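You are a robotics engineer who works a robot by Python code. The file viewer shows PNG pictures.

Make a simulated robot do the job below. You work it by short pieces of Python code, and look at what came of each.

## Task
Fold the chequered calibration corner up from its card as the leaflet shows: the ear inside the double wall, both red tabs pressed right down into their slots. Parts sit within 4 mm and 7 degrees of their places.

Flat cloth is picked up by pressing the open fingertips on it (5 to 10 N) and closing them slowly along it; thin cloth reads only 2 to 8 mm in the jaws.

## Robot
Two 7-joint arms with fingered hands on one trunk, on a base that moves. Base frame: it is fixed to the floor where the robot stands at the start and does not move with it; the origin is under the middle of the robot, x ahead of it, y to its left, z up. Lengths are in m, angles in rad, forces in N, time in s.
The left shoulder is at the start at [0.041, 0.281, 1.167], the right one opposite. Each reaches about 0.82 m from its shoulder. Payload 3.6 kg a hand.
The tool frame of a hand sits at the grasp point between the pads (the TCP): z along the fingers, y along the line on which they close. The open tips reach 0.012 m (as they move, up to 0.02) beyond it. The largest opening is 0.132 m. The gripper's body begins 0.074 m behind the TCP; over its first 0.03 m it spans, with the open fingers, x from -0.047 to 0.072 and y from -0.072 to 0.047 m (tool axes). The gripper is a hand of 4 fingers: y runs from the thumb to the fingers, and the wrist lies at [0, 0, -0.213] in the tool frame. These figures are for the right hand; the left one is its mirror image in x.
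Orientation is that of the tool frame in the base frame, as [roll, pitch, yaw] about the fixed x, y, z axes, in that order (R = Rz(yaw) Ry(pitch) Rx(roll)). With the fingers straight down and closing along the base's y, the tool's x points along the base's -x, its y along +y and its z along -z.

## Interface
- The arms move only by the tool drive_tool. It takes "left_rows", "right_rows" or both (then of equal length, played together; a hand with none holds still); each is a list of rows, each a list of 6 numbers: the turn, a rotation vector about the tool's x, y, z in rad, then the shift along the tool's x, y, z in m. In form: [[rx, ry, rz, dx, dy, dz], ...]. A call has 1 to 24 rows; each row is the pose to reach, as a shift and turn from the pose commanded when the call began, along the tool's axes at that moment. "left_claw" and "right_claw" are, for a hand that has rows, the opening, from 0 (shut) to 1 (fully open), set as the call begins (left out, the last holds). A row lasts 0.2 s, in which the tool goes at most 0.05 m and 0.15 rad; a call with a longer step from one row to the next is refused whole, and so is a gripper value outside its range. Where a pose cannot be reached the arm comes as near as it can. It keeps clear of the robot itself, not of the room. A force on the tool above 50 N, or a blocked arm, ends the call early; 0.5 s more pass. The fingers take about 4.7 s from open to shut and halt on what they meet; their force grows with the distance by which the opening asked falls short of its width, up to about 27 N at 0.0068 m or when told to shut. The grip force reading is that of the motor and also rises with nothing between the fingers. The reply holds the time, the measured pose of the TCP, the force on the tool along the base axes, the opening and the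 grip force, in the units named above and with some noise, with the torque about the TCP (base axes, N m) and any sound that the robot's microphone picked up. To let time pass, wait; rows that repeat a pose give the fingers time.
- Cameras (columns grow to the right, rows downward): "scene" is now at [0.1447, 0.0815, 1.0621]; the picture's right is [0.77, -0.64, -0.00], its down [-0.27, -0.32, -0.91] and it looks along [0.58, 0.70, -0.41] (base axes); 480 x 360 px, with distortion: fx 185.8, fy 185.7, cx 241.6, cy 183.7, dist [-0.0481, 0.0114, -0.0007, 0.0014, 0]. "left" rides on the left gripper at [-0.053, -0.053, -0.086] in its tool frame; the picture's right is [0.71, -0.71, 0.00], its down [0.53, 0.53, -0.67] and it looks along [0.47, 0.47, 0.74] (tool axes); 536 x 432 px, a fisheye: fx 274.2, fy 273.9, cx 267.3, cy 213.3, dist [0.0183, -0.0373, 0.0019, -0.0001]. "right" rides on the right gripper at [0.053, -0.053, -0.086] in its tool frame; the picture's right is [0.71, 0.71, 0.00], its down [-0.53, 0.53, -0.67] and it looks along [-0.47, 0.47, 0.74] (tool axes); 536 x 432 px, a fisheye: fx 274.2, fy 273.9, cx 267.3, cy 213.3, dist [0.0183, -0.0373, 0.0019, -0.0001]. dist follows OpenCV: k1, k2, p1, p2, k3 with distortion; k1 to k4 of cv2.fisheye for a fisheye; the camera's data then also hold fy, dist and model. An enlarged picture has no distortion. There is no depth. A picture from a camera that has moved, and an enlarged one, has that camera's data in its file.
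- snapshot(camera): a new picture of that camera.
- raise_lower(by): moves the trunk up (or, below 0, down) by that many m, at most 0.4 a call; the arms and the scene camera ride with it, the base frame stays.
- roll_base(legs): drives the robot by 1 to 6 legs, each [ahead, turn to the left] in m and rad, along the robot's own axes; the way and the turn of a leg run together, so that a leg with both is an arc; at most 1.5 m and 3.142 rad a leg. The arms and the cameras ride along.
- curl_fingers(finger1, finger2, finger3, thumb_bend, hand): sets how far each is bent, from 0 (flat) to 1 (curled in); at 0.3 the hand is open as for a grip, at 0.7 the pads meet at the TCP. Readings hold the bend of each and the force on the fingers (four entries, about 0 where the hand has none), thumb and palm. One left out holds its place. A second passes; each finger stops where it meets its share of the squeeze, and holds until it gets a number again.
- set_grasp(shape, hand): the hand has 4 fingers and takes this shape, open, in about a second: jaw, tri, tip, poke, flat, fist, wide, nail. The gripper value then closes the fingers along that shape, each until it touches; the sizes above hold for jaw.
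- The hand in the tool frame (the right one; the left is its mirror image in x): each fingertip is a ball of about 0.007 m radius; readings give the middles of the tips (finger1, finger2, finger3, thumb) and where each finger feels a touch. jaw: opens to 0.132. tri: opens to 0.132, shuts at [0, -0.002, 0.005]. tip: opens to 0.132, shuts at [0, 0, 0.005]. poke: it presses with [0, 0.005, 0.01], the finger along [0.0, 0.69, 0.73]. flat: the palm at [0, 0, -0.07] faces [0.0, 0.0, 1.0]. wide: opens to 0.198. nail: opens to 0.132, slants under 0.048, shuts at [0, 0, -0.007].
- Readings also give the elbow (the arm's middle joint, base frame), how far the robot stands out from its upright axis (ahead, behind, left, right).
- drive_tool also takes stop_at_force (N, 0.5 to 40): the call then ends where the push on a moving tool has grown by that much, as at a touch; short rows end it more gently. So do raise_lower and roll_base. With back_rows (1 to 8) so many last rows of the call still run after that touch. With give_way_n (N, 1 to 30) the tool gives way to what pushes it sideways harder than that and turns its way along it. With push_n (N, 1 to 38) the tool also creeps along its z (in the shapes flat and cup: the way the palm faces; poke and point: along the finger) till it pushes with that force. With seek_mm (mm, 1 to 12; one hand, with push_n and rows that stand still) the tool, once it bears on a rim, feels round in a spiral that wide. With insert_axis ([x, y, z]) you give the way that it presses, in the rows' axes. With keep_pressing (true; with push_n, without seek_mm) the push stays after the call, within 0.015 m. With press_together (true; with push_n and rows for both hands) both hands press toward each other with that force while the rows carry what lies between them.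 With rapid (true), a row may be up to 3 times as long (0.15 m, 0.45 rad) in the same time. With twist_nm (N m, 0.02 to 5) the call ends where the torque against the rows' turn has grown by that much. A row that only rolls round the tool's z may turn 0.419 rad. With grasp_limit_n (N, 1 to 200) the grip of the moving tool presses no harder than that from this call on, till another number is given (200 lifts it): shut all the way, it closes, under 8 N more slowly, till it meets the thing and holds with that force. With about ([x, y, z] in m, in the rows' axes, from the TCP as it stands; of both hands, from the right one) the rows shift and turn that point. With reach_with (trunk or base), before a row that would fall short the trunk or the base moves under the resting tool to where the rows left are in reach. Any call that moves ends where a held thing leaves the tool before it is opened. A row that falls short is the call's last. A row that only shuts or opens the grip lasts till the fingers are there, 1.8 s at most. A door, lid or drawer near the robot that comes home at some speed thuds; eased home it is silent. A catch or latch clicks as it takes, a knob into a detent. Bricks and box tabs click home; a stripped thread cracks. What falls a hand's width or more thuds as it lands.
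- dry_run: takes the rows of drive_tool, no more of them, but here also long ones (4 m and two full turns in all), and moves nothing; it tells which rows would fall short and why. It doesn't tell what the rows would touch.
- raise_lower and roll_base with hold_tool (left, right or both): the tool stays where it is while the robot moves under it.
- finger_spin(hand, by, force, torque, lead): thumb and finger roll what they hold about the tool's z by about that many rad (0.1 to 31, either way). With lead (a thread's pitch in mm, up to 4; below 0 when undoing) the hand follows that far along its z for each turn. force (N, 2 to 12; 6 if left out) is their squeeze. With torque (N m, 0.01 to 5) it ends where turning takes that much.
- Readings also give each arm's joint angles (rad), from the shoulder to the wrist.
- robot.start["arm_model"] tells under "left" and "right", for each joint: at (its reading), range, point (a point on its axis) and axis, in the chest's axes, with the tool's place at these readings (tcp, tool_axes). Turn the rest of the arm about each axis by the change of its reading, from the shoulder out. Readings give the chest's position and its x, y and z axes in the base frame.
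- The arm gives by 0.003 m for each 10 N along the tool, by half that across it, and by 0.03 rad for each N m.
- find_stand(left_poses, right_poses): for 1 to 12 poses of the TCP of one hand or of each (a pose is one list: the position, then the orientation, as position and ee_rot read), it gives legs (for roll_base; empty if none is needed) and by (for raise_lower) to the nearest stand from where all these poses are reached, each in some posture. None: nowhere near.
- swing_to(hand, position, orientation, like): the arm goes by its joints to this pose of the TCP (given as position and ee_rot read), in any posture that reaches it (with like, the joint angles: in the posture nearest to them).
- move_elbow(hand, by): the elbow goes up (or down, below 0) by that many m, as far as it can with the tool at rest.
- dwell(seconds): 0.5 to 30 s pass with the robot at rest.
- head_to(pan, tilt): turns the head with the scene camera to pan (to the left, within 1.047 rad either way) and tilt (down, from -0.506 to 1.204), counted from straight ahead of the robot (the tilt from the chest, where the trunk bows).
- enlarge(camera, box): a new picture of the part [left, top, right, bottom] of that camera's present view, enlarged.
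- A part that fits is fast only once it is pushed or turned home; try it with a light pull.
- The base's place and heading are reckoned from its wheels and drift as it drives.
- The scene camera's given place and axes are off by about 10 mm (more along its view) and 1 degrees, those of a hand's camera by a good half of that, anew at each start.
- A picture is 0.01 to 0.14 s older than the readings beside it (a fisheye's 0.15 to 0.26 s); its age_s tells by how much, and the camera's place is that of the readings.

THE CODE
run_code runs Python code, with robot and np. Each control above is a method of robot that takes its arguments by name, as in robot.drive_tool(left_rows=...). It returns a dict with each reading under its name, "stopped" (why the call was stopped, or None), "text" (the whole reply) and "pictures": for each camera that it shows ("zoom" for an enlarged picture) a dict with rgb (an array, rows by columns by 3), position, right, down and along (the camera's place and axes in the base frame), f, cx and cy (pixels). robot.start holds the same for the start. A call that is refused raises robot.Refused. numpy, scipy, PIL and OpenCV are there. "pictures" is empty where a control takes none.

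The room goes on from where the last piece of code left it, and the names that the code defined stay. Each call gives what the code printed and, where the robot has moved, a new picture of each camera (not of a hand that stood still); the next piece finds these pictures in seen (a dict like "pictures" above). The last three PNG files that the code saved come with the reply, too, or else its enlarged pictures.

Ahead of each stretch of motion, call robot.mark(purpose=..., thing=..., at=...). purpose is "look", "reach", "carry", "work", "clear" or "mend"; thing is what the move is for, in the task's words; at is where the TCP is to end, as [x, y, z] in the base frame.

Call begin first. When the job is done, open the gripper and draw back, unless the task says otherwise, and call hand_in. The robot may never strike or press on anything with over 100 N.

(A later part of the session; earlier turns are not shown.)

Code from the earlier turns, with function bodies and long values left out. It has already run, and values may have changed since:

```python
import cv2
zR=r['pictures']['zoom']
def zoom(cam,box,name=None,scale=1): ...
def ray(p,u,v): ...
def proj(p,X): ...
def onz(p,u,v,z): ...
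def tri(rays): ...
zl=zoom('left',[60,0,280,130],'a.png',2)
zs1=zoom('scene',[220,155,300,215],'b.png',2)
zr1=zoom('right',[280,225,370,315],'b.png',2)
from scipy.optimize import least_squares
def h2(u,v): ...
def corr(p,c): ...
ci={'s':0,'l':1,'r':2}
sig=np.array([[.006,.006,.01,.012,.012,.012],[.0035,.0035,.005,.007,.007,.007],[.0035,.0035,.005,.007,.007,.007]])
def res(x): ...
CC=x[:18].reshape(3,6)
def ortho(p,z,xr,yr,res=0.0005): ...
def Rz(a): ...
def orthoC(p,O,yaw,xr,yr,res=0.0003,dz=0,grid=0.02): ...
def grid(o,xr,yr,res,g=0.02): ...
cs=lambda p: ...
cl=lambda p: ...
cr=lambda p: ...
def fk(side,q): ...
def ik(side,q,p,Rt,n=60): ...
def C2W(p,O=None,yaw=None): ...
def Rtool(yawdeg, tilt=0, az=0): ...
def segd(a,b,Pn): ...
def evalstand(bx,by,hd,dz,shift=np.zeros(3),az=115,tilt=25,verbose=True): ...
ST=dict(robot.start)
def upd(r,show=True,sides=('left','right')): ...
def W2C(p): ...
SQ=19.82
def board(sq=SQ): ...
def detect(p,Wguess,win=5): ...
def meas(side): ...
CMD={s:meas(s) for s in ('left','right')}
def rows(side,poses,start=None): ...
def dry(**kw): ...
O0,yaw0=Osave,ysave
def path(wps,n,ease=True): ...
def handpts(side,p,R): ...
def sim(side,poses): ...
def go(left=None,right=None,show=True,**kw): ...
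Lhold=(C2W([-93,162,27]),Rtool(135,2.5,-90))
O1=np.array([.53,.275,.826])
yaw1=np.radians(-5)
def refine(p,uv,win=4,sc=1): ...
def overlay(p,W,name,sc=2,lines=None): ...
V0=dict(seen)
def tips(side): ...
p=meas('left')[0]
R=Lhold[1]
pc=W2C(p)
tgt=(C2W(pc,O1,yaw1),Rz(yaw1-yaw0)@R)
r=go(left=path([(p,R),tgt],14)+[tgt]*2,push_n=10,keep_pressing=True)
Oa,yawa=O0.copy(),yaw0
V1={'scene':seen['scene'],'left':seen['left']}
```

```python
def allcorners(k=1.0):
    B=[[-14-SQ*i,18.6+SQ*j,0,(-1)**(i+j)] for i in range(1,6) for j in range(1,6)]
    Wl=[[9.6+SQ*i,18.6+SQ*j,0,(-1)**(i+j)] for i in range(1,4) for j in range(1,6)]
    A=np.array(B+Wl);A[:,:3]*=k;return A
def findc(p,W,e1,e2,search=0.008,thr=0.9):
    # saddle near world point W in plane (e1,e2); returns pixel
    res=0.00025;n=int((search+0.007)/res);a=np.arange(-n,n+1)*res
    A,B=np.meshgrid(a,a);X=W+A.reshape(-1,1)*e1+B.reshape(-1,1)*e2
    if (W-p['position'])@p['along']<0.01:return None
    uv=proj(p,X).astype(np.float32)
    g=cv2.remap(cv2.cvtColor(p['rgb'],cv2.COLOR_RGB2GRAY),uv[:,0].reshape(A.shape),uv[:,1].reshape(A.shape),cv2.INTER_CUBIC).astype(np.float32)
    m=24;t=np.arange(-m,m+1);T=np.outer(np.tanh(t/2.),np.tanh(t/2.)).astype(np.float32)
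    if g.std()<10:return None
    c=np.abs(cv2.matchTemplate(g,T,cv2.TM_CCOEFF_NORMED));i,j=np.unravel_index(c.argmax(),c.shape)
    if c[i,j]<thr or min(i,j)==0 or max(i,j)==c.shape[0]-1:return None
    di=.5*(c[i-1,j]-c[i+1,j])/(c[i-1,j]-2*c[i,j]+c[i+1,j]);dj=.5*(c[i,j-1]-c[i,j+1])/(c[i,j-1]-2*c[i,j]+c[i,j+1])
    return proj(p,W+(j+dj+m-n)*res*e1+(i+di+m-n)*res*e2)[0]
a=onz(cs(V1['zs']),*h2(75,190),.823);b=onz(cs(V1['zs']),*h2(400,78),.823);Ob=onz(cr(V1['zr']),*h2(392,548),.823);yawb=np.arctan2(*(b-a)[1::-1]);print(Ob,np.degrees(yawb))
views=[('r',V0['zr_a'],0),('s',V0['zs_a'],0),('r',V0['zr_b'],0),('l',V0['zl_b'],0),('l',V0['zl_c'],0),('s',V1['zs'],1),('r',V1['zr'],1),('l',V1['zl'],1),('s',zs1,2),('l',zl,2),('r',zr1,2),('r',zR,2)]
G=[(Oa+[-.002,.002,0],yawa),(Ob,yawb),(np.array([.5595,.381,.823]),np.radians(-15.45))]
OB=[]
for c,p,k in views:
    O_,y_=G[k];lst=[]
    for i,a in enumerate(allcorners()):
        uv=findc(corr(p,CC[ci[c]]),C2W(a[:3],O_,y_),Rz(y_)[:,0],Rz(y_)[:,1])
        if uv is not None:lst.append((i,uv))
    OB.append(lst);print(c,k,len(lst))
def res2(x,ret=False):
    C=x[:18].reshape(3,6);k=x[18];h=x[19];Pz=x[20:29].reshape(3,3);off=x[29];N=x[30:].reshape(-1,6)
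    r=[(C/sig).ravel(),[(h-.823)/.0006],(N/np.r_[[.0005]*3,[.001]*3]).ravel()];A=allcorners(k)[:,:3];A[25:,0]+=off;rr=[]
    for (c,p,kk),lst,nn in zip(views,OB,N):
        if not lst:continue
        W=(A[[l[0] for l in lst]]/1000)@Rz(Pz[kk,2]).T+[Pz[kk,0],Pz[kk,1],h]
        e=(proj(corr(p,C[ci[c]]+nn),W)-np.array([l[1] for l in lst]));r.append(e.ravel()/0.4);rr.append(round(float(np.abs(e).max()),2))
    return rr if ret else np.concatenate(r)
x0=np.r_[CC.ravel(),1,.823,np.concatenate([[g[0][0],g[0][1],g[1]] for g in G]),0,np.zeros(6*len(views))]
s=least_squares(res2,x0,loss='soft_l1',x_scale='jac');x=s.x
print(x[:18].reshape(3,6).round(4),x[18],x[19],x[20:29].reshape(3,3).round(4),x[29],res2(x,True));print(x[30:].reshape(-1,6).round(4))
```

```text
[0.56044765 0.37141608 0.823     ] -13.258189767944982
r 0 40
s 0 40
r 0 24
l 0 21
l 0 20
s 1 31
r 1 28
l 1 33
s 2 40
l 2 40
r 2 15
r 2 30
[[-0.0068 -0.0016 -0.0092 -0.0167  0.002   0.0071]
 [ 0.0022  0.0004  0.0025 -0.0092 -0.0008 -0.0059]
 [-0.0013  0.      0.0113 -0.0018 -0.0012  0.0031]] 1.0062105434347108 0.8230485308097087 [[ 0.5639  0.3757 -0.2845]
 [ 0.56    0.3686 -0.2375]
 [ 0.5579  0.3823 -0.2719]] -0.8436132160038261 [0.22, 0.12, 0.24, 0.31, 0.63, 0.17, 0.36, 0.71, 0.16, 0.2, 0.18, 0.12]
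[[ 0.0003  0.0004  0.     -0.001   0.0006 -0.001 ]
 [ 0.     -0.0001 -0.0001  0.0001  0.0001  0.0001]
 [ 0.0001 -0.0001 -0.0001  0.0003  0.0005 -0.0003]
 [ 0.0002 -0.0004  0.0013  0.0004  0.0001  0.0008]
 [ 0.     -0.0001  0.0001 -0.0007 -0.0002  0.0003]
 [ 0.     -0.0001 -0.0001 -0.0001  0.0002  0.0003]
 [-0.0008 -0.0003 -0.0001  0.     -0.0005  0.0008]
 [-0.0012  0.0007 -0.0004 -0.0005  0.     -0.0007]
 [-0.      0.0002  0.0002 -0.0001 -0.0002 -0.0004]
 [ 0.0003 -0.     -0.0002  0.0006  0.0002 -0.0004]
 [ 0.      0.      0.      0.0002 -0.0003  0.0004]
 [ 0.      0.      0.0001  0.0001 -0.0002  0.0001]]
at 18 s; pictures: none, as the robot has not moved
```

```python
CC=x[:18].reshape(3,6).copy();KS=x[18];WOFF=x[29]
O0=np.array([x[23],x[24],.823]);yaw0=x[25]
CMD['left']=(meas('left')[0]+[-.0003,-.0002,-.0027],tgt[1])
print(W2C(CMD['left'][0]))
Lpush=(C2W([-78,119,17]),Rtool(135,6,90))
robot.mark(purpose='mend',thing='calibration corner card',at=list(map(float,Lpush[0])))
p,R=CMD['left']
r=go(left=path([(p,R),(p+[0.002,0.002,.014],R),(C2W([-82,112,27]),Lpush[1]),Lpush],9))
print([W2C(t).round(1) for t in tips('left')])
robot.mark(purpose='reach',thing='back wall of the card',at=list(map(float,meas('right')[0])))
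r=upd(robot.set_grasp(shape='poke',hand='right'));print(r['right_fingertips'],r['right_bend'])
print([W2C(t).round(1) for t in tips('left')])
zz=zoom('scene',[245,80,355,180],'b.png',2)
```

```text
[-122.63468605   50.65576205   10.6       ]
t 20.1 stopped: None
  left pos [0.5093, 0.5015, 0.837] card [-80.5 117.2  14. ] rot [3.067, -0.074, -1.017] F [0.2, 0.2, -0.3] w 0.1049 ff [0.2, 0.0, 0.1, 0.1, 0.0, 0.0]
  right pos [0.614, 0.2821, 0.8882] card [ 72.9 -71.4  65.2] rot [3.137, 0.002, -1.663] F [0.1, 0.2, 0.3] w 0.0346 ff [0.1, 0.1, 0.0, 0.1, 0.0, 0.0]
   left joints allow a turn about the tool's z of: [3.491, -2.443]
[array([-122.2,  158. ,    4.3]), array([-123.7,   74.4,   13.9]), array([-38.5,  75.3,  13.8]), array([-38.6, 158.5,   4.6])]
t 21.7 stopped: None
  left pos [0.5095, 0.5014, 0.8374] card [-80.3 117.2  14.4] rot [3.069, -0.072, -1.019] F [0.4, -0.1, 1.8] w 0.1055 ff [1.7, 0.0, 0.0, 0.0, 0.0, 0.0]
  right pos [0.614, 0.282, 0.8881] card [ 72.9 -71.5  65.1] rot [3.137, 0.002, -1.662] F [-0.7, -0.8, 0.2] w 0.0 ff [0.1, 0.0, 0.1, 0.0, 0.1, 0.0]
   left_touch: [[-0.0633, -0.0046, 0.0127], -, -, -]
[[0.0168, -0.0005, -0.026], [-0.0011, 0.0197, -0.0243], [-0.0172, -0.0005, -0.0259], [-0.0001, 0.0005, 0.0038]] [0.77, 0.75, 0.77, 0.9]
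[array([-122. ,  157.8,    3.8]), array([-123.5,   74.5,   14.2]), array([-38.4,  75.1,  14.1]), array([-38.3, 158.4,   5.1])]
at 22 s; pictures: scene, right, left, b.png
```

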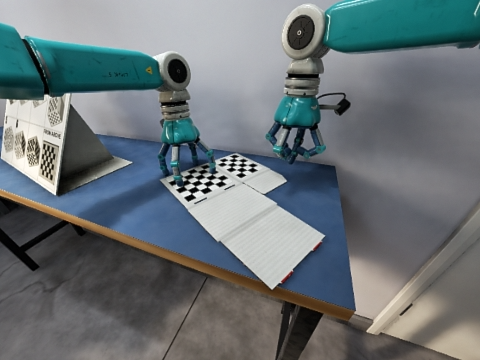

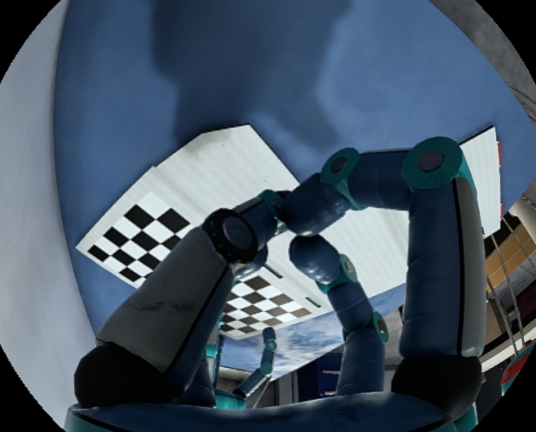

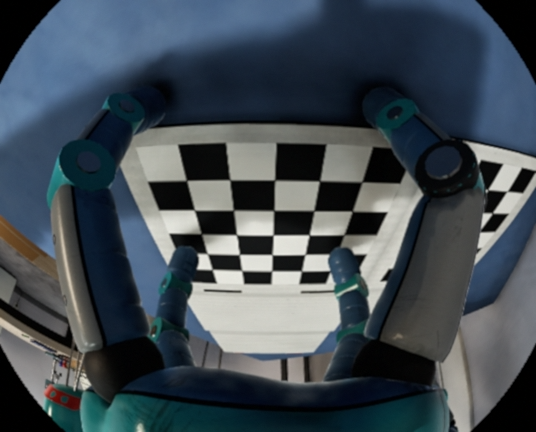

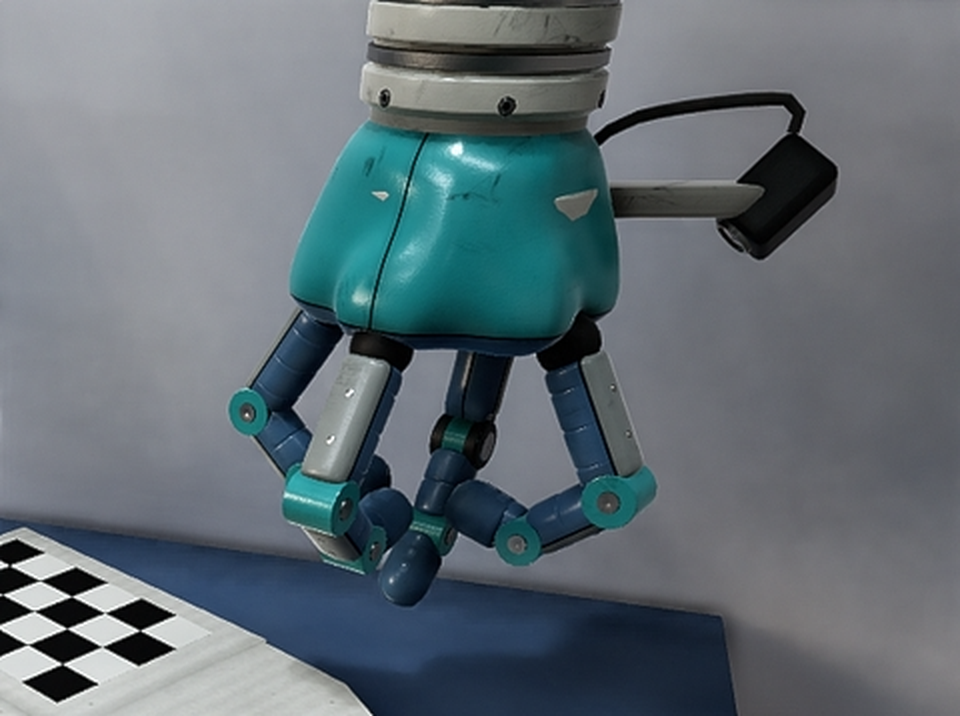

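```python
zt_=zoom('scene',[300,150,400,330],'a.png',2)
Sn=seen['scene'];Rn=seen['right']
zt2=zoom('right',[380,0,536,160],'b.png',1.5)
FR=onz(cs(Sn),356,310,0.820);BR=onz(cs(Sn),336,166,0.820);FL=onz(cs(Sn),0,176,.82);print(FR,BR,FL)
print(onz(cs(zz),*h2(720,616),.82))
```

```text
[0.40909011 0.10444824 0.82      ] [0.78145191 0.20691936 0.82      ] [0.21149598 0.93027973 0.82      ]
[0.7818727  0.21005704 0.82      ]
at 22 s; pictures: a.png, b.png
```

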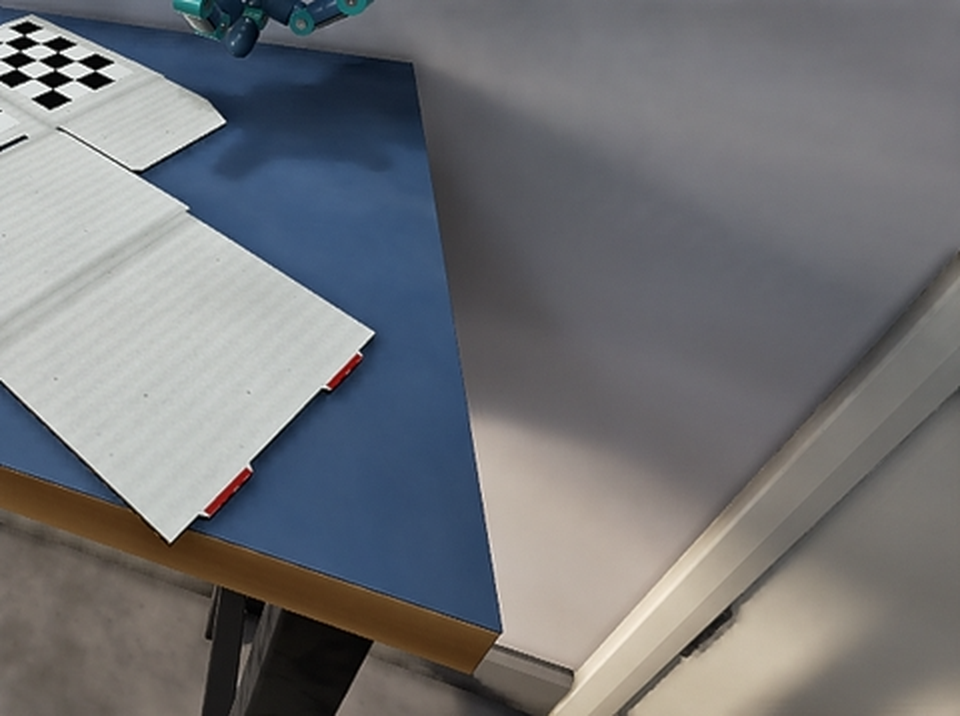

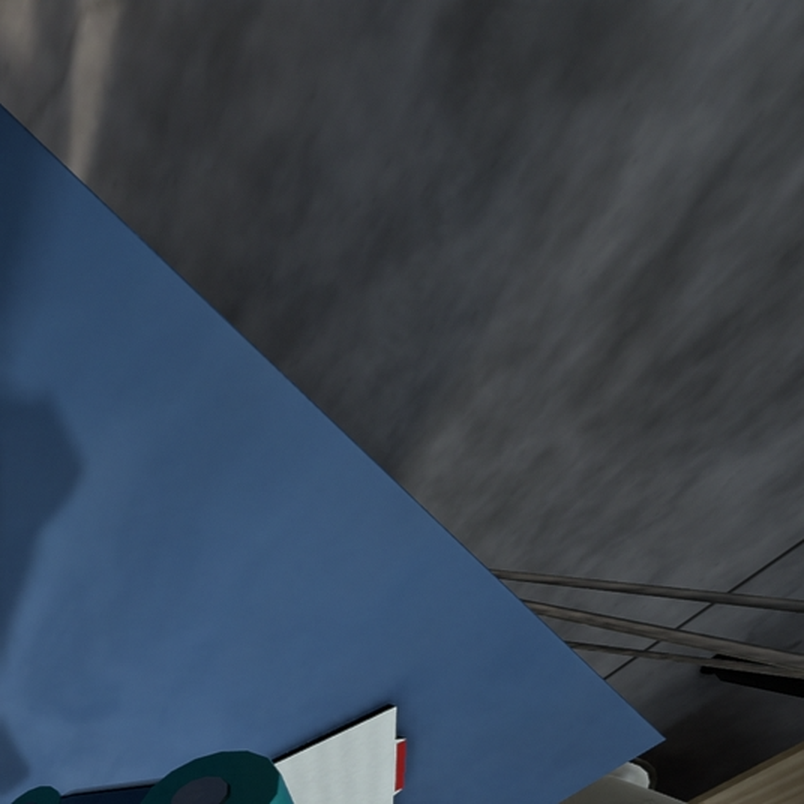

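```python
FR=onz(cs(zt_),*h2(502,631),.82);BR=onz(cs(zt_),*h2(412,63),.82);print(FR,BR,onz(cr(zt2),665/1.5,739/1.5,.82),onz(cr(zt2),0,103/1.5,.82))
dh=(BR-FR)/np.linalg.norm(BR-FR);shat=np.array([-dh[1],dh[0],0]);print(np.degrees(np.arctan2(dh[1],dh[0])),np.linalg.norm(BR-FR))
def DS(p): return np.round([(np.array(p)-FR)@dh*1000,(np.array(p)-FR)@shat*1000],1)
print('O now',DS(O0))
O2=FR+dh*0.165+shat*0.017;O2[2]=.823;print(O2,W2C(O2))
def Rpoke(az,lean): return Rtool(90+az,lean,az)
TH=np.array([0,0.0005,0.0038])
def thumb(pc,az,lean,O=None):
    R=Rpoke(az,lean);return (C2W(pc,O)-R@TH,R)
ps=[thumb([125,5,40],-10,18,O2),thumb([112,10,-12],-10,18,O2),thumb([70,10,65],-10,18,O2),thumb([-35,10,90],-10,18,O2),thumb([10,-38,88],-10,18,O2),thumb([-40,5,88],-95,18,O2),
thumb([-30,-228,-12],-80,15,O2),thumb([-30,-150,140],-85,15,O2),thumb([-30,-10,205],-90,15,O2),thumb([-50,80,160],-90,0,O2),thumb([-50,70,60],-90,-20,O2),(C2W([-72,0,120],O2),Rtool(45)),(C2W([-72,0,40],O2),Rtool(45))]
dry(right=ps)
for p,R in ps[:3]:print(DS(p+R@[0,0,-.213]),DS(p+R@[.07,-.07,-.11]))
sim('right',ps)
dry(left=[(C2W([-93,162,10],O2),Rtool(135,2.5,-90))])
```

```text
[0.40882964 0.104754   0.82      ] [0.78161525 0.21011122 0.82      ] [0.40884034 0.10369776 0.82      ] [0.67803509 0.17972576 0.82      ]
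15.781431659203548 0.3873877387045588
O now [217.2 212.8]
[0.56298669 0.16598799 0.823     ] [  50.60848037 -196.223141      0.        ]
right hand would fall short: row 8, 9 (row 8: joint 4, 6 at its end (1 is at the shoulder); short by 0.173 m and 0.087 rad; another posture of the arm reaches the last pose; with reach_with the robot looks for a place from which the rows are in reach)
right fingertips at the last pose, as now bent (base frame): [[0.476, 0.174, 0.891], [0.481, 0.199, 0.889], [0.505, 0.191, 0.891], [0.49, 0.184, 0.86]]
[328.5 -82.8] [ 310.9 -159. ]
[319.6 -72.1] [ 302.1 -148.2]
[283.  -51.5] [ 265.5 -127.6]
[0.687 0.141 0.866] e0.000 arm-leaf 0.658 hand-leaf 0.581 elb [ 0.61 -0.14  1.1 ] [ 1.14  0.78 -1.07  1.18  1.66 -1.5  -1.59]
[0.676 0.149 0.814] e0.000 arm-leaf 0.649 hand-leaf 0.579 elb [ 0.6  -0.13  1.07] [ 1.08  0.71 -1.1   1.13  1.61 -1.41 -1.61]
[0.635 0.159 0.891] e0.000 arm-leaf 0.618 hand-leaf 0.539 elb [ 0.61 -0.14  1.1 ] [ 1.15  0.81 -1.06  1.42  1.66 -1.5  -1.37]
[0.533 0.183 0.916] e0.000 arm-leaf 0.557 hand-leaf 0.477 elb [ 0.61 -0.13  1.11] [ 1.17  0.77 -1.07  1.74  1.63 -1.47 -1.01]
[0.565 0.126 0.914] e0.000 arm-leaf 0.622 hand-leaf 0.542 elb [ 0.61 -0.19  1.11] [ 1.1   0.94 -1.03  1.81  1.67 -1.47 -1.12]
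[0.525 0.179 0.914] e0.000 arm-leaf 0.577 hand-leaf 0.474 elb [ 0.61 -0.15  1.09] [ 1.1   0.81 -1.07  2.12  1.12 -1.47  0.79]
[ 0.48  -0.05   0.815] e0.021 arm-leaf 0.796 hand-leaf 0.679 elb [ 0.51 -0.39  1.09] [ 0.26  1.37 -0.83  2.48  0.89 -1.15  0.27]
[0.498 0.026 0.967] e0.022 arm-leaf 0.720 hand-leaf 0.600 elb [ 0.56 -0.27  1.02] [ 0.59  0.92 -0.34  2.48  1.34 -1.91  0.49]
[0.531 0.162 1.032] e0.000 arm-leaf 0.605 hand-leaf 0.474 elb [ 0.6  -0.12  1.08] [ 1.08  0.67 -0.58  2.1   1.31 -1.95  0.62]
[0.533 0.255 0.987] e0.000 arm-leaf 0.460 hand-leaf 0.394 elb [ 0.57 -0.01  1.1 ] [ 1.28  0.38 -0.82  1.54  1.26 -1.96  0.49]
[0.531 0.247 0.887] e0.000 arm-leaf 0.390 hand-leaf 0.428 elb [0.54 0.03 1.08] [ 1.28  0.21 -1.03  1.11  1.27 -1.97  0.32]
[0.493 0.183 0.943] e0.000 arm-leaf 0.513 hand-leaf 0.447 elb [ 0.58 -0.07  1.06] [ 1.1   0.53 -0.88  1.93  1.28 -1.94 -0.1 ]
[0.493 0.183 0.863] e0.000 arm-leaf 0.509 hand-leaf 0.454 elb [ 0.56 -0.09  1.01] [ 0.94  0.48 -0.94  1.87  1.08 -1.85 -0.2 ]
every row is in reach
left fingertips at the last pose, as now bent (base frame): [[0.479, 0.395, 0.825], [0.458, 0.314, 0.822], [0.54, 0.295, 0.822], [0.56, 0.376, 0.826]]
at 22 s; pictures: scene
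```

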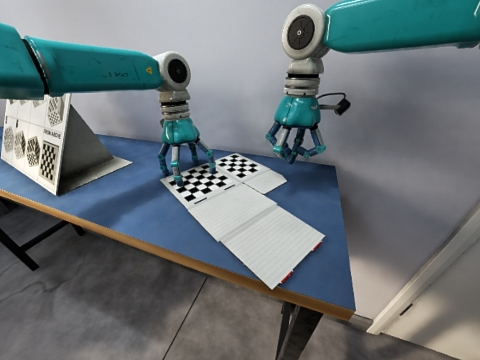

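```python
def cardpose(Og,yg,pics,walls=True):
    A=allcorners(KS)[:,:3];A[25:,0]+=WOFF
    if not walls:A=A[:25]
    ob=[]
    for p in pics:
        l=[(a,findc(p,C2W(a,Og,yg),Rz(yg)[:,0],Rz(yg)[:,1])) for a in A];l=[e for e in l if e[1] is not None]
        if len(l)<3:print('few',len(l));continue
        Aa=np.array([e[0] for e in l])/1000;W=np.array([onz(p,*e[1],.823) for e in l])
        f=lambda x:((Aa@Rz(x[2]).T)[:,:2]+x[:2]-W[:,:2]).ravel()*1000
        s=least_squares(f,[Og[0],Og[1],yg],loss='soft_l1');print(len(l),s.x[:2].round(4),np.degrees(s.x[2]).round(2),np.abs(s.fun).max().round(2));ob.append(s.x)
    return ob
CMD['left']=(meas('left')[0]+[0,0,-.0003],Lpush[1]);CMD['right']=(meas('right')[0],CMD['right'][1])
p,R=CMD['left']
D=Rz(yaw0)@np.array([52,-201.4,0])/1000
t1=(p+D*0.65+[0,0,.0012],R)
Rt=thumb([130,0,35],-10,18,O2)
robot.mark(purpose='work',thing='calibration corner card',at=list(map(float,t1[0])))
r=go(left=path([(p,R),(p+D*0.02+[0,0,.0012],R),t1],16),right=path([CMD['right'],Rt],11)+[Rt]*5)
print([W2C(t).round(1) for t in tips('left')])
Og=O0+D*0.65+Rz(yaw0)@[-.0014,.0052,0]
zs_=zoom('scene',[220,150,420,300]);
ob=cardpose(Og,yaw0,[cs(zs_),cl(seen['left']),cr(seen['right'])]);print(Og)
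```

```text
t 25.2 stopped: None
  left pos [0.512, 0.3668, 0.838] card [-46.2 -13.   15. ] rot [3.069, -0.072, -1.019] F [0.8, 1.4, 1.6] w 0.1051 ff [0.8, 0.0, 0.0, 0.0, 0.9, 0.0]
  right pos [0.6905, 0.1355, 0.8613] card [ 181.7 -195.9   38.3] rot [2.821, 0.0, -1.983] F [0.3, -0.6, -0.4] w 0.0 ff [0.0, 0.1, 0.1, 0.0, 0.0, 0.1]
   left_touch: [[-0.0578, 0.0013, 0.0115], -, -, [0.0013, -0.0571, 0.0113]] | left joints allow a turn about the tool's z of: [3.84, -2.094] | right joints allow a turn about the tool's z of: [4.538, -1.396]
[array([-87.6,  28. ,   5.3]), array([-89.4, -55.8,  14.8]), array([ -4.3, -55.1,  14.7]), array([-4.2, 28.2,  5.7])]
33 [0.5595 0.2447] -13.75 0.26
few 0
few 0
[0.56188164 0.23880578 0.823     ]
at 25 s; pictures: scene, right, left, 060_zoom.png
```

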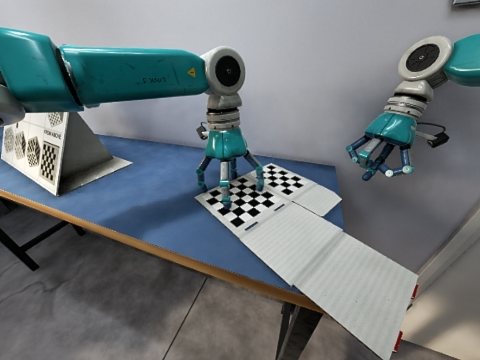

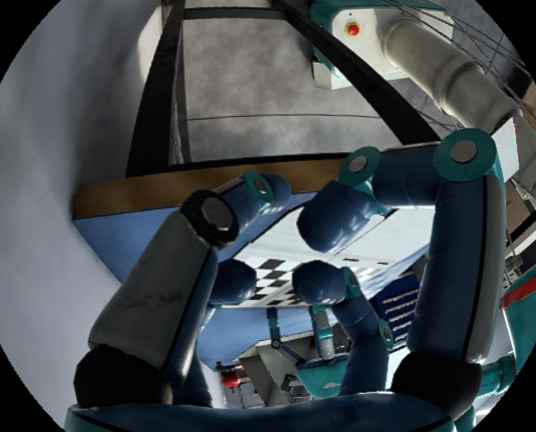

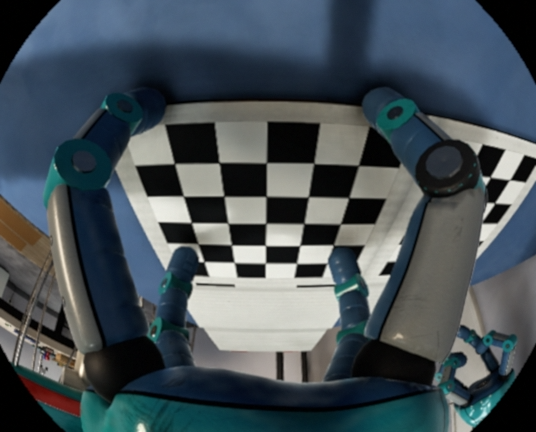

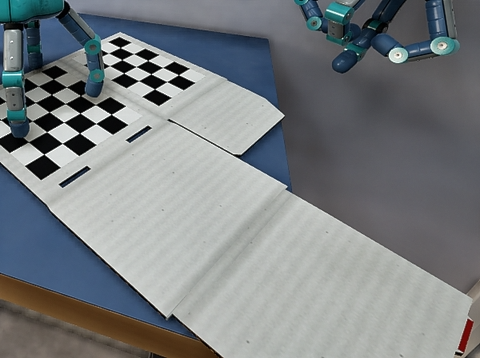

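```python
p,R=CMD['left']
D=np.array([0.004,-0.0763,0])
t2=(p+D+[0,0,-.0015],R)
robot.mark(purpose='work',thing='calibration corner card',at=list(map(float,t2[0])))
r=go(left=path([(p,R),(p+D*0.03+[0,0,-.0015],R),t2],11))
print([W2C(t).round(1) for t in tips('left')])
zs_=zoom('scene',[240,160,420,300])
ob=cardpose(O2,yaw0,[cs(zs_),cl(seen['left']),cr(seen['right'])]);print(O2)
```

```text
t 27.7 stopped: None
  left pos [0.5163, 0.292, 0.8366] card [-24.4 -84.7  13.6] rot [3.072, -0.067, -1.015] F [-0.6, 1.7, 5.7] w 0.1056 ff [2.5, 0.1, 0.0, 0.0, 3.5, 0.1]
  right pos [0.6903, 0.1354, 0.8615] card [ 181.5 -196.    38.5] rot [2.821, 0.0, -1.983] F [0.3, 0.3, -0.6] w 0.0 ff [0.1, 0.1, 0.0, 0.1, 0.0, 0.1]
   left_touch: [[-0.0601, 0.0007, 0.0101], -, -, [0.0009, -0.0592, 0.0098]] | left joints allow a turn about the tool's z of: [4.014, -2.094]
[array([-67. , -42.9,   4.7]), array([ -67.5, -127.6,   13.2]), array([  17.7, -126.6,   13. ]), array([ 17.4, -42.3,   3.7])]
29 [0.5629 0.1694] -14.06 0.19
3 [0.5602 0.163 ] -14.15 0.2
few 1
[0.56298669 0.16598799 0.823     ]
at 28 s; pictures: scene, left, 063_zoom.png
```

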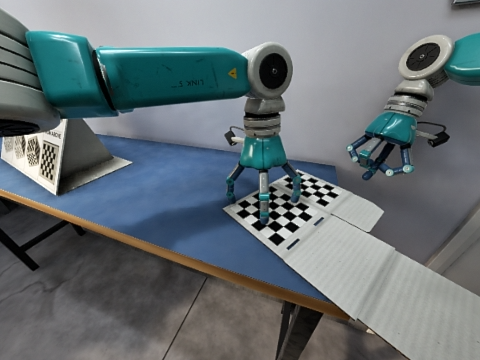

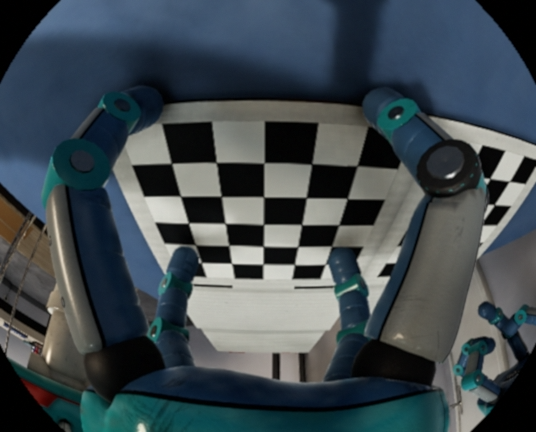

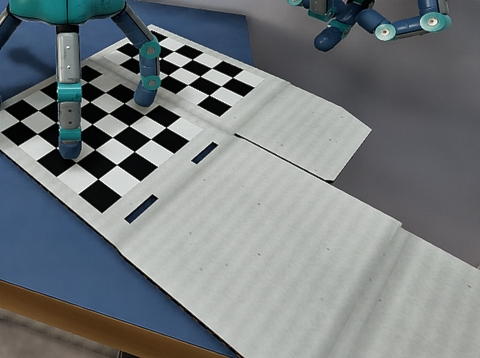

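```python
O0=np.array([.5629,.1694,.823]);yaw0=np.radians(-14.06);print(DS(O0))
def flapend(al,be,over=7,off=8.5):
    a=np.radians(al);b=np.radians(be);d=lambda t:np.array([-np.cos(t),np.sin(t)])
    p=np.array([-2.5,-1.5])+103*d(a)+8*d(a+b/2)+(100-over)*d(a+b)+off*d(a+b-np.pi/2)
    return p
def plan(dz,ln,X):
    ps=[thumb([112,10,-12],-10,18),thumb([70,10,65],-10,18),thumb([-35,10,90],-10,18),thumb([10,-38,88],-10,18),thumb([-40,5,88],-95,10),
    thumb([X,-150,50],-85,ln),thumb([X,-228,-14],-85,ln)]+[thumb([X,*flapend(a,b)],-85,ln) for a,b in [(20,10),(40,20),(60,25),(75,30),(90,35),(90,60)]]+[thumb([X,*flapend(90,90)],-85,0),thumb([X,*flapend(90,120,40)],-85,-10),(C2W([-72,0,130]),Rtool(45)),(C2W([-72,0,40]),Rtool(45))]
    return [(p-[0,0,dz],R) for p,R in ps]
for dz in (0,0.06,0.1,0.13):
    for ln in (0,10):
        print(dz,ln,robot.dry_run(right_rows=rows('right',plan(dz,ln,-25)))['text'].split('\n')[0][:150])
    print(robot.dry_run(left_rows=rows('left',[(C2W([-93,162,10])-[0,0,dz],Rtool(135,2.5,-90))]))['text'].split('\n')[0])
print(ST['right_joint angles'],ST['right_elbow'],ST['left_joint angles'],ST['left_elbow'])
sim('right',plan(0.1,5,-25))
```

```text
[165.8  20.3]
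0 0 right hand would fall short: row 13, 14, 15, 16, 17 (row 13: the arm would meet the other arm; short by 0.029 m and 0.0 rad; another posture of the ar
0 10 right hand would fall short: row 8, 9, 13, 14, 15, 16, 17 (row 8: joint 4, 6 at its end (1 is at the shoulder); short by 0.079 m and 0.0 rad; another 
every row is in reach
0.06 0 right hand would fall short: row 13, 14, 15, 16 (row 13: the arm would meet the other arm; short by 0.015 m and 0.0 rad; another posture of the arm re
0.06 10 right hand would fall short: row 14, 15, 16 (row 14: the arm would meet the other arm; short by 0.042 m and 0.14 rad; another posture of the arm reach
every row is in reach
0.1 0 right hand would fall short: row 14, 15, 16 (row 14: the arm would meet the other arm; short by 0.048 m and 0.0 rad; another posture of the arm reache
0.1 10 right hand would fall short: row 14, 15, 16 (row 14: the arm would meet the other arm; short by 0.023 m and 0.087 rad; another posture of the arm reac
every row is in reach
0.13 0 right hand would fall short: row 13, 14, 15, 16 (row 13: the arm would meet the other arm; short by 0.008 m and 0.0 rad; another posture of the arm re
0.13 10 right hand would fall short: row 14, 15, 16 (row 14: the arm would meet the other arm; short by 0.027 m and 0.087 rad; another posture of the arm reac
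every row is in reach
[1.124, 0.791, -1.061, 1.19, 1.658, -1.494, -1.604] [0.6092, -0.1403, 1.0933] [1.218, 0.183, -1.093, 1.164, -1.918, 1.559, 1.11] [0.2646, 0.4409, 1.0615]
[0.675 0.151 0.714] e0.000 arm-leaf 0.665 hand-leaf 0.598 elb [ 0.57 -0.09  1.02] [ 1.    0.52 -1.14  0.79  1.57 -1.28 -1.81]
[0.635 0.161 0.791] e0.000 arm-leaf 0.622 hand-leaf 0.554 elb [ 0.59 -0.13  1.06] [ 1.03  0.69 -1.12  1.25  1.56 -1.35 -1.48]
[0.533 0.187 0.816] e0.000 arm-leaf 0.557 hand-leaf 0.488 elb [ 0.59 -0.13  1.05] [ 1.04  0.68 -1.16  1.62  1.48 -1.34 -1.1 ]
[0.565 0.129 0.814] e0.000 arm-leaf 0.622 hand-leaf 0.553 elb [ 0.6  -0.18  1.06] [ 0.97  0.85 -1.13  1.69  1.51 -1.33 -1.21]
[0.525 0.183 0.815] e0.000 arm-leaf 0.549 hand-leaf 0.488 elb [ 0.58 -0.13  1.02] [ 0.94  0.65 -1.12  1.89  0.99 -1.48  0.66]
[0.502 0.029 0.777] e0.000 arm-leaf 0.682 hand-leaf 0.618 elb [ 0.57 -0.27  1.04] [ 0.71  1.02 -1.19  2.23  0.94 -1.37  0.5 ]
[ 0.483 -0.047  0.713] e0.000 arm-leaf 0.756 hand-leaf 0.691 elb [ 0.53 -0.33  1.04] [ 0.49  1.15 -1.27  2.23  0.73 -1.17  0.45]
[ 0.492 -0.011  0.803] e0.000 arm-leaf 0.720 hand-leaf 0.649 elb [ 0.56 -0.3   1.07] [ 0.68  1.17 -1.16  2.39  0.97 -1.36  0.52]
[0.504 0.038 0.874] e0.000 arm-leaf 0.671 hand-leaf 0.597 elb [ 0.59 -0.26  1.09] [ 0.89  1.09 -1.06  2.37  1.21 -1.51  0.57]
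[0.521 0.104 0.914] e0.000 arm-leaf 0.610 hand-leaf 0.536 elb [ 0.61 -0.19  1.1 ] [ 1.06  0.92 -1.03  2.18  1.33 -1.61  0.57]
[0.535 0.162 0.925] e0.000 arm-leaf 0.556 hand-leaf 0.485 elb [ 0.61 -0.13  1.1 ] [ 1.16  0.77 -1.04  1.97  1.34 -1.63  0.52]
[0.55  0.22  0.917] e0.000 arm-leaf 0.503 hand-leaf 0.440 elb [ 0.6  -0.08  1.1 ] [ 1.23  0.62 -1.08  1.72  1.31 -1.61  0.44]
[0.557 0.25  0.889] e0.000 arm-leaf 0.474 hand-leaf 0.422 elb [ 0.59 -0.06  1.09] [ 1.23  0.52 -1.12  1.56  1.27 -1.55  0.37]
[0.562 0.268 0.842] e0.000 arm-leaf 0.442 hand-leaf 0.422 elb [ 0.57 -0.02  1.08] [ 1.23  0.39 -1.18  1.31  1.25 -1.53  0.28]
[0.553 0.234 0.81 ] e0.000 arm-leaf 0.442 hand-leaf 0.458 elb [ 0.56 -0.01  1.06] [ 1.21  0.35 -1.24  1.24  1.28 -1.62  0.26]
[0.493 0.187 0.853] e0.000 arm-leaf 0.505 hand-leaf 0.451 elb [ 0.59 -0.08  1.08] [ 1.18  0.6  -1.25  1.85  1.26 -1.55 -0.09]
[0.493 0.187 0.763] e0.000 arm-leaf 0.509 hand-leaf 0.463 elb [ 0.58 -0.08  1.03] [ 1.06  0.53 -1.36  1.7   1.11 -1.41 -0.15]
at 28 s; pictures: scene
```

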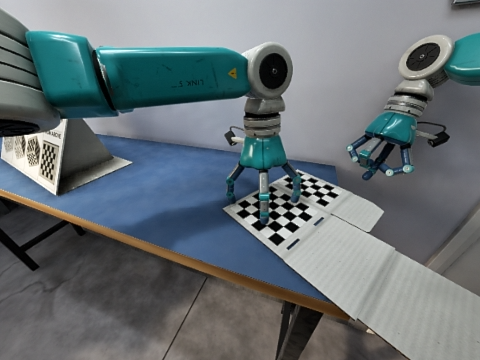

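```python
Lhold=(C2W([-89,162,14.5]),Rtool(135,2.5,-90))
robot.mark(purpose='reach',thing='base of the card',at=list(map(float,C2W([-89,162,11]))))
r=upd(robot.head_to(pan=-0.3,tilt=0.55),False)
p,R=CMD['left']
r=go(left=path([(p,R),(p+Rz(yaw0)@[0,.006,.004],R),(C2W([-87,150,19]),Rtool(135,1,-90)),Lhold],8))
print([W2C(t).round(1) for t in tips('left')])
zs_=zoom('scene',[170,140,350,275])
ob=cardpose(O0,yaw0,[cs(zs_),cl(r['pictures']['left'])])
```

```text
t 30.8 stopped: None
  left pos [0.5179, 0.3489, 0.8376] card [-87.3 163.2  14.6] rot [-3.112, 0.033, -1.029] F [-0.2, 0.8, 1.2] w 0.1051 ff [0.0, 0.1, 0.0, 0.0, 0.0, 0.0]
  right pos [0.6905, 0.1355, 0.8613] card [132.   -1.9  38.3] rot [2.821, 0.0, -1.983] F [-0.2, -0.5, 0.6] w 0.0 ff [0.0, 0.1, 0.0, 0.1, 0.0, 0.0]
   left joints allow a turn about the tool's z of: [4.014, -2.269]
[array([-129.7,  205.1,   11.5]), array([-130.5,  121. ,    8.2]), array([-45.4, 121.6,   8.1]), array([-44.6, 205.9,  10.5])]
Traceback (most recent call last):
  File "code28", line 9, in <module>
    ob=cardpose(O0,yaw0,[cs(zs_),cl(r['pictures']['left'])])
                                    ~~~~~~~~~~~~~^^^^^^^^
KeyError: 'left'
at 31 s; pictures: scene, left, 080_zoom.png
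```

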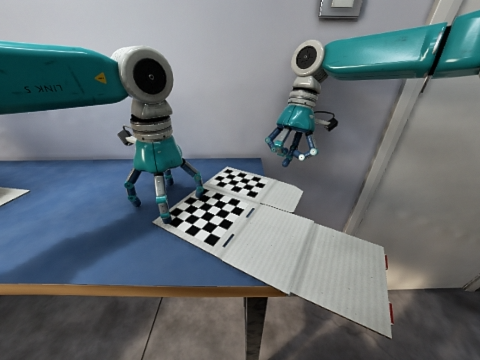

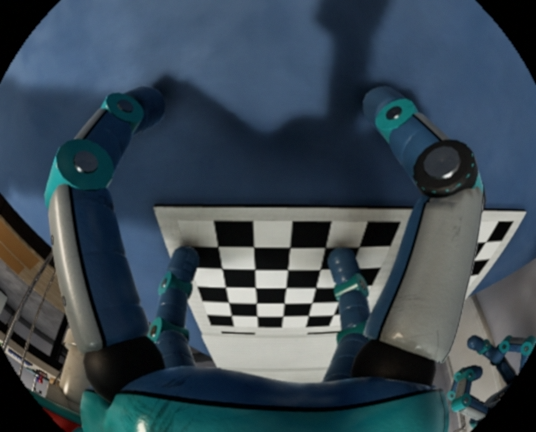

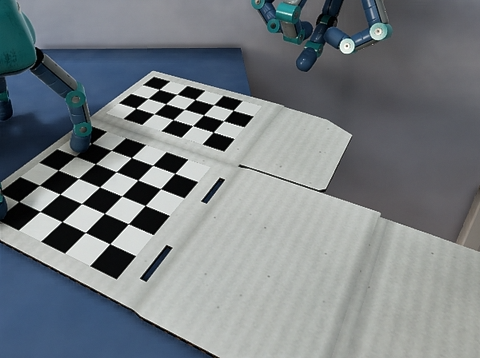

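```python
zl_=zoom('left',[150,180,410,350])
ob=cardpose(O0,yaw0,[cs(zs_),cl(zl_)])
OUT=np.array([[-145,146],[100,146],[100,0],[98,0],[95.5,-41],[82,-66],[5,-66],[1,-62],[1,0],[-1,-8],[-1,-106],[-5,-106],[-8.5,-212],[-140,-212],[-143,-106],[-146.5,-106],[-146.5,-8],[-145,-2],[-145,146]])*KS
outl=lambda:[C2W([a,b,0]) for a,b in OUT]
zs2_=zoom('scene',[140,110,410,345]);overlay(cs(zs2_),list(tips('right'))+list(tips('left')),'a.png',2,[outl(),[FR,BR]])
Rn=robot.snapshot(camera='right')['pictures']['right'];overlay(cr(Rn),tips('right'),'b.png',2,[outl(),[FR,BR]])
overlay(cl(seen['left']),tips('left'),'c.png',2,[outl()])
```

```text
38 [0.5639 0.1685] -14.05 0.15
22 [0.5649 0.175 ] -14.08 1.58
at 31 s; pictures: a.png, b.png, c.png
```

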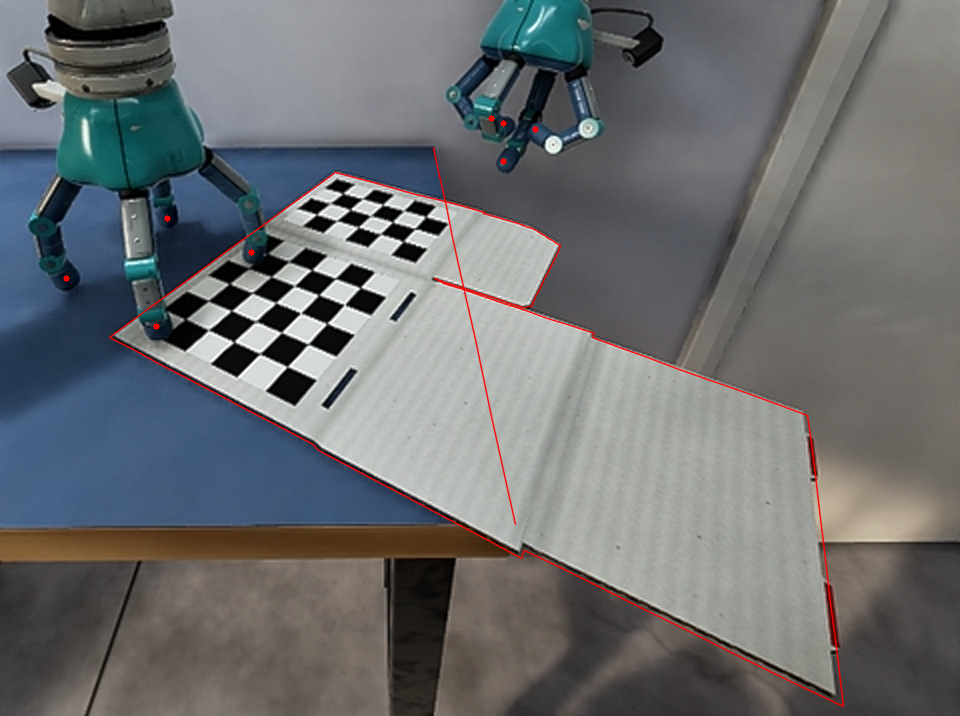

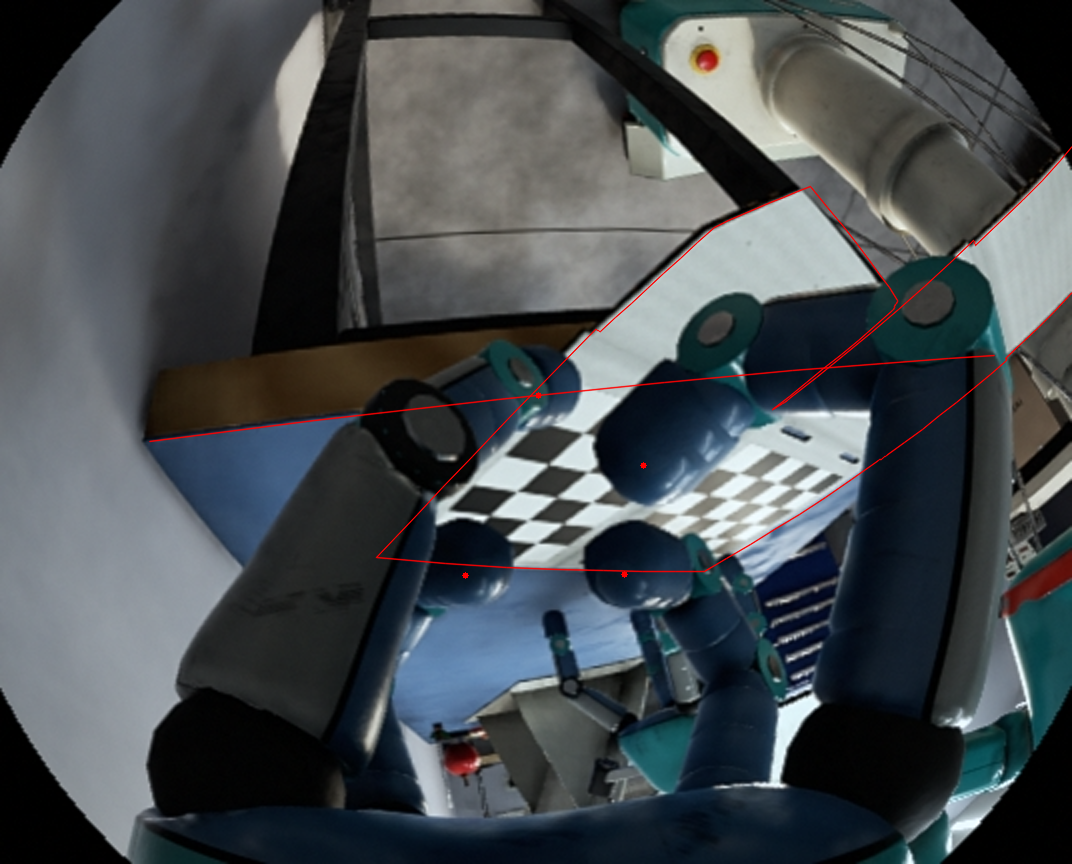

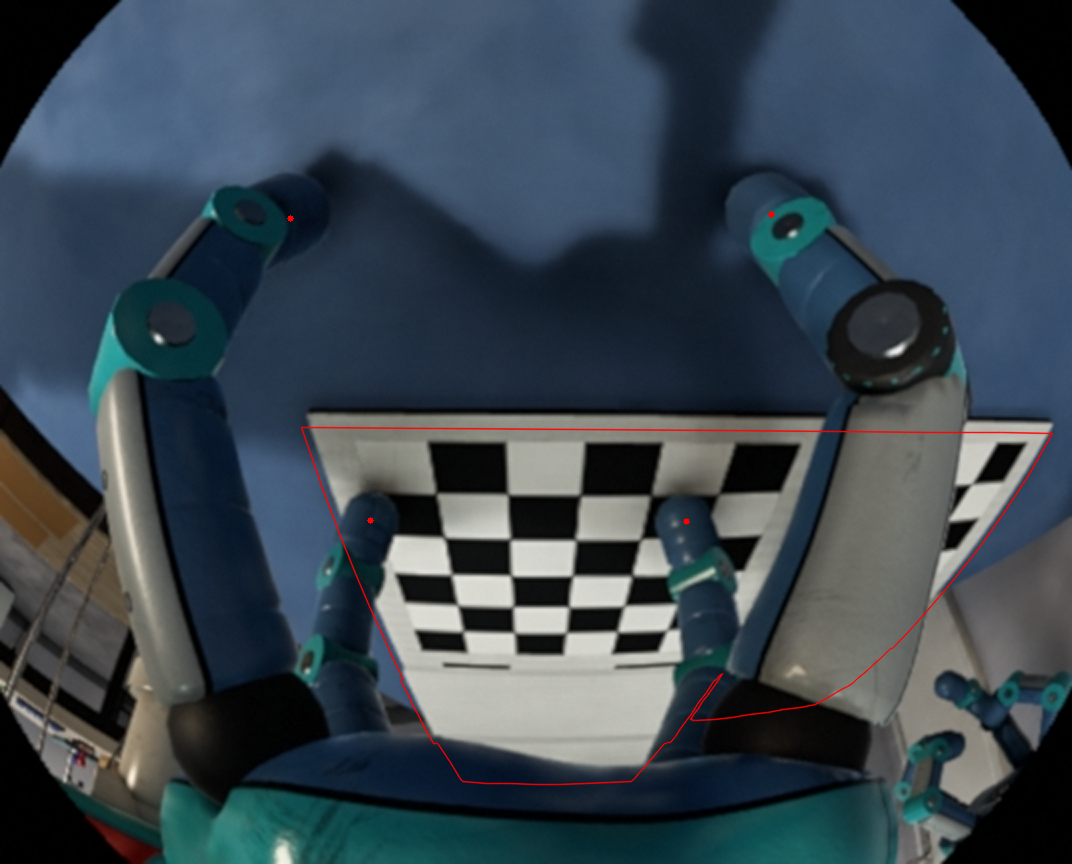

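```python
O0=np.array([.5635,.1692,.823])
robot.mark(purpose='work',thing='base of the card',at=list(map(float,C2W([-88,163,12]))))
r=go(left=[CMD['left']]*6,push_n=16,keep_pressing=True)
print([W2C(t).round(1) for t in tips('left')])
robot.mark(purpose='reach',thing='back wall of the card',at=list(map(float,thumb([90,8,-10],-10,18)[0])))
r=upd(robot.curl_fingers(finger1=0,finger2=0,finger3=0,hand='right'));print(r['right_fingertips'],r['right_bend'])
print([W2C(t).round(1) for t in tips('right')],[DS(t) for t in tips('right')])
```

```text
t 32.4 stopped: None
  left pos [0.518, 0.35, 0.8361] card [-88.1 164.3  13.1] rot [-3.12, 0.012, -1.033] F [-1.6, 1.5, 17.3] w 0.1058 ff [0.0, 10.1, 7.1, 0.0, 0.1, 0.1]
  right pos [0.6882, 0.1347, 0.8616] card [129.3  -3.2  38.6] rot [2.822, 0.002, -1.983] F [-0.4, -0.5, -0.4] w 0.0 ff [0.1, 0.0, 0.1, 0.0, 0.0, 0.0]
   left_mean force: [-1.36, 1.83, 13.84] | left_still pressing with: 16 | left_touch: [-, [0.0023, 0.0639, 0.0115], [0.0614, 0.0027, 0.0116], -] | right_mean force: [0.14, -0.05, 0.04] | left joints allow a turn about the tool's z of: [4.014, -2.269]
[array([-130.3,  206.3,    8.7]), array([-131.4,  122.1,    7.2]), array([-46.3, 122.5,   7.8]), array([-45.2, 206.8,   8.5])]
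t 34.4 stopped: None
  left pos [0.5178, 0.35, 0.8359] card [-88.3 164.3  12.9] rot [-3.118, 0.013, -1.033] F [-2.6, 2.2, 16.2] w 0.1056 ff [0.1, 5.4, 10.7, 0.0, 0.0, 0.0]
  right pos [0.6906, 0.1339, 0.8606] card [131.9  -3.4  37.6] rot [2.822, 0.002, -1.983] F [-0.4, 0.8, 0.0] w 0.0407 ff [0.0, 0.1, 0.0, 0.0, 0.0, 0.1]
   left_mean force: [-1.84, 2.3, 16.57] | left_still pressing with: 16 | left_touch: [-, [0.0025, 0.0622, 0.0107], [0.0634, 0.0036, 0.0116], -] | right_mean force: [0.01, 0.16, 0.05]
[[0.0554, 0.0001, -0.0036], [0.0003, 0.054, -0.0041], [-0.0551, 0.0004, -0.0039], [-0.0001, -0.0006, 0.0047]] [0.41, 0.42, 0.41, 0.7]
[array([123.7, -58.2,  40.9]), array([82.5,  4.6, 58.5]), array([141.8,  50.8,  41.5]), array([131. ,  -3.1,  32.9])] [array([244.7, -92.1]), array([240.2, -17.1]), array([314.7,  -6.5]), array([278.4, -47.9])]
at 34 s; pictures: scene, right
```

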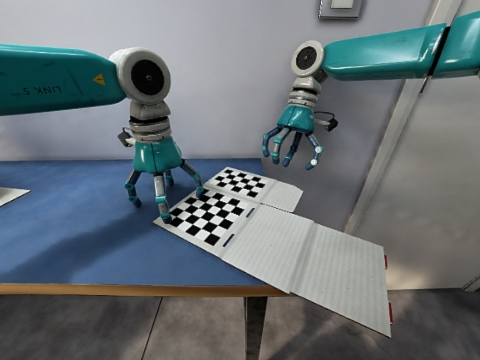

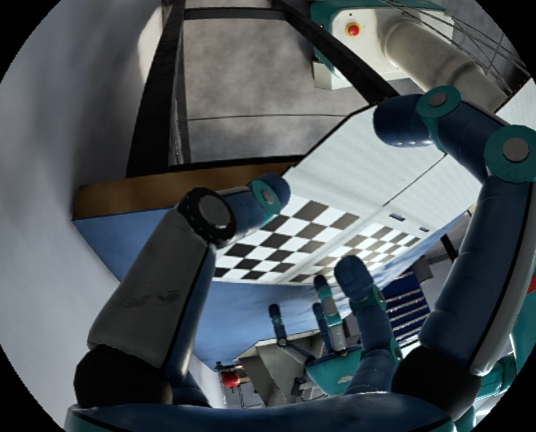

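```python
r=robot.snapshot(camera='right');print(r['text'][:1800])
```

```text
taken
at 34 s; pictures: none, as the robot has not moved
```

```python
r=upd(robot.dwell(seconds=1.0));print(r['right_fingertips'],r['right_bend'],r['chest position'])
print([W2C(t).round(1) for t in tips('right')],[DS(t) for t in tips('right')])
```

```text
t 35.4 stopped: None
  left pos [0.5178, 0.35, 0.8361] card [-88.3 164.3  13.1] rot [-3.123, 0.012, -1.03] F [-1.8, 0.9, 16.8] w 0.1058 ff [0.0, 8.1, 8.4, 0.1, 0.0, 0.0]
  right pos [0.6906, 0.134, 0.8606] card [131.8  -3.3  37.6] rot [2.822, 0.002, -1.983] F [-0.6, 0.0, -0.1] w 0.0588 ff [0.0, 0.0, 0.1, 0.0, 0.0, 0.0]
   left_mean force: [-2.76, 1.76, 16.23] | left_still pressing with: 16 | left_touch: [-, [0.0023, 0.0632, 0.0126], [0.0622, 0.0031, 0.0115], -] | right_mean force: [0.3, -0.01, -0.2]
[[0.0734, 0.0003, -0.0015], [0.0004, 0.0718, -0.0005], [-0.073, 0.0004, -0.0013], [-0.0001, -0.0006, 0.0047]] [0.3, 0.31, 0.3, 0.7] [0.1196, 0.0553, 1.1594]
[array([119.8, -75.7,  39. ]), array([64.7,  7.6, 60.6]), array([144. ,  68.7,  39.1]), array([131. ,  -3. ,  32.9])] [array([ 232.7, -105.3]), array([226.3,  -5.7]), array([325.5,   7.9]), array([278.5, -47.8])]
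at 35 s; pictures: scene, right
```

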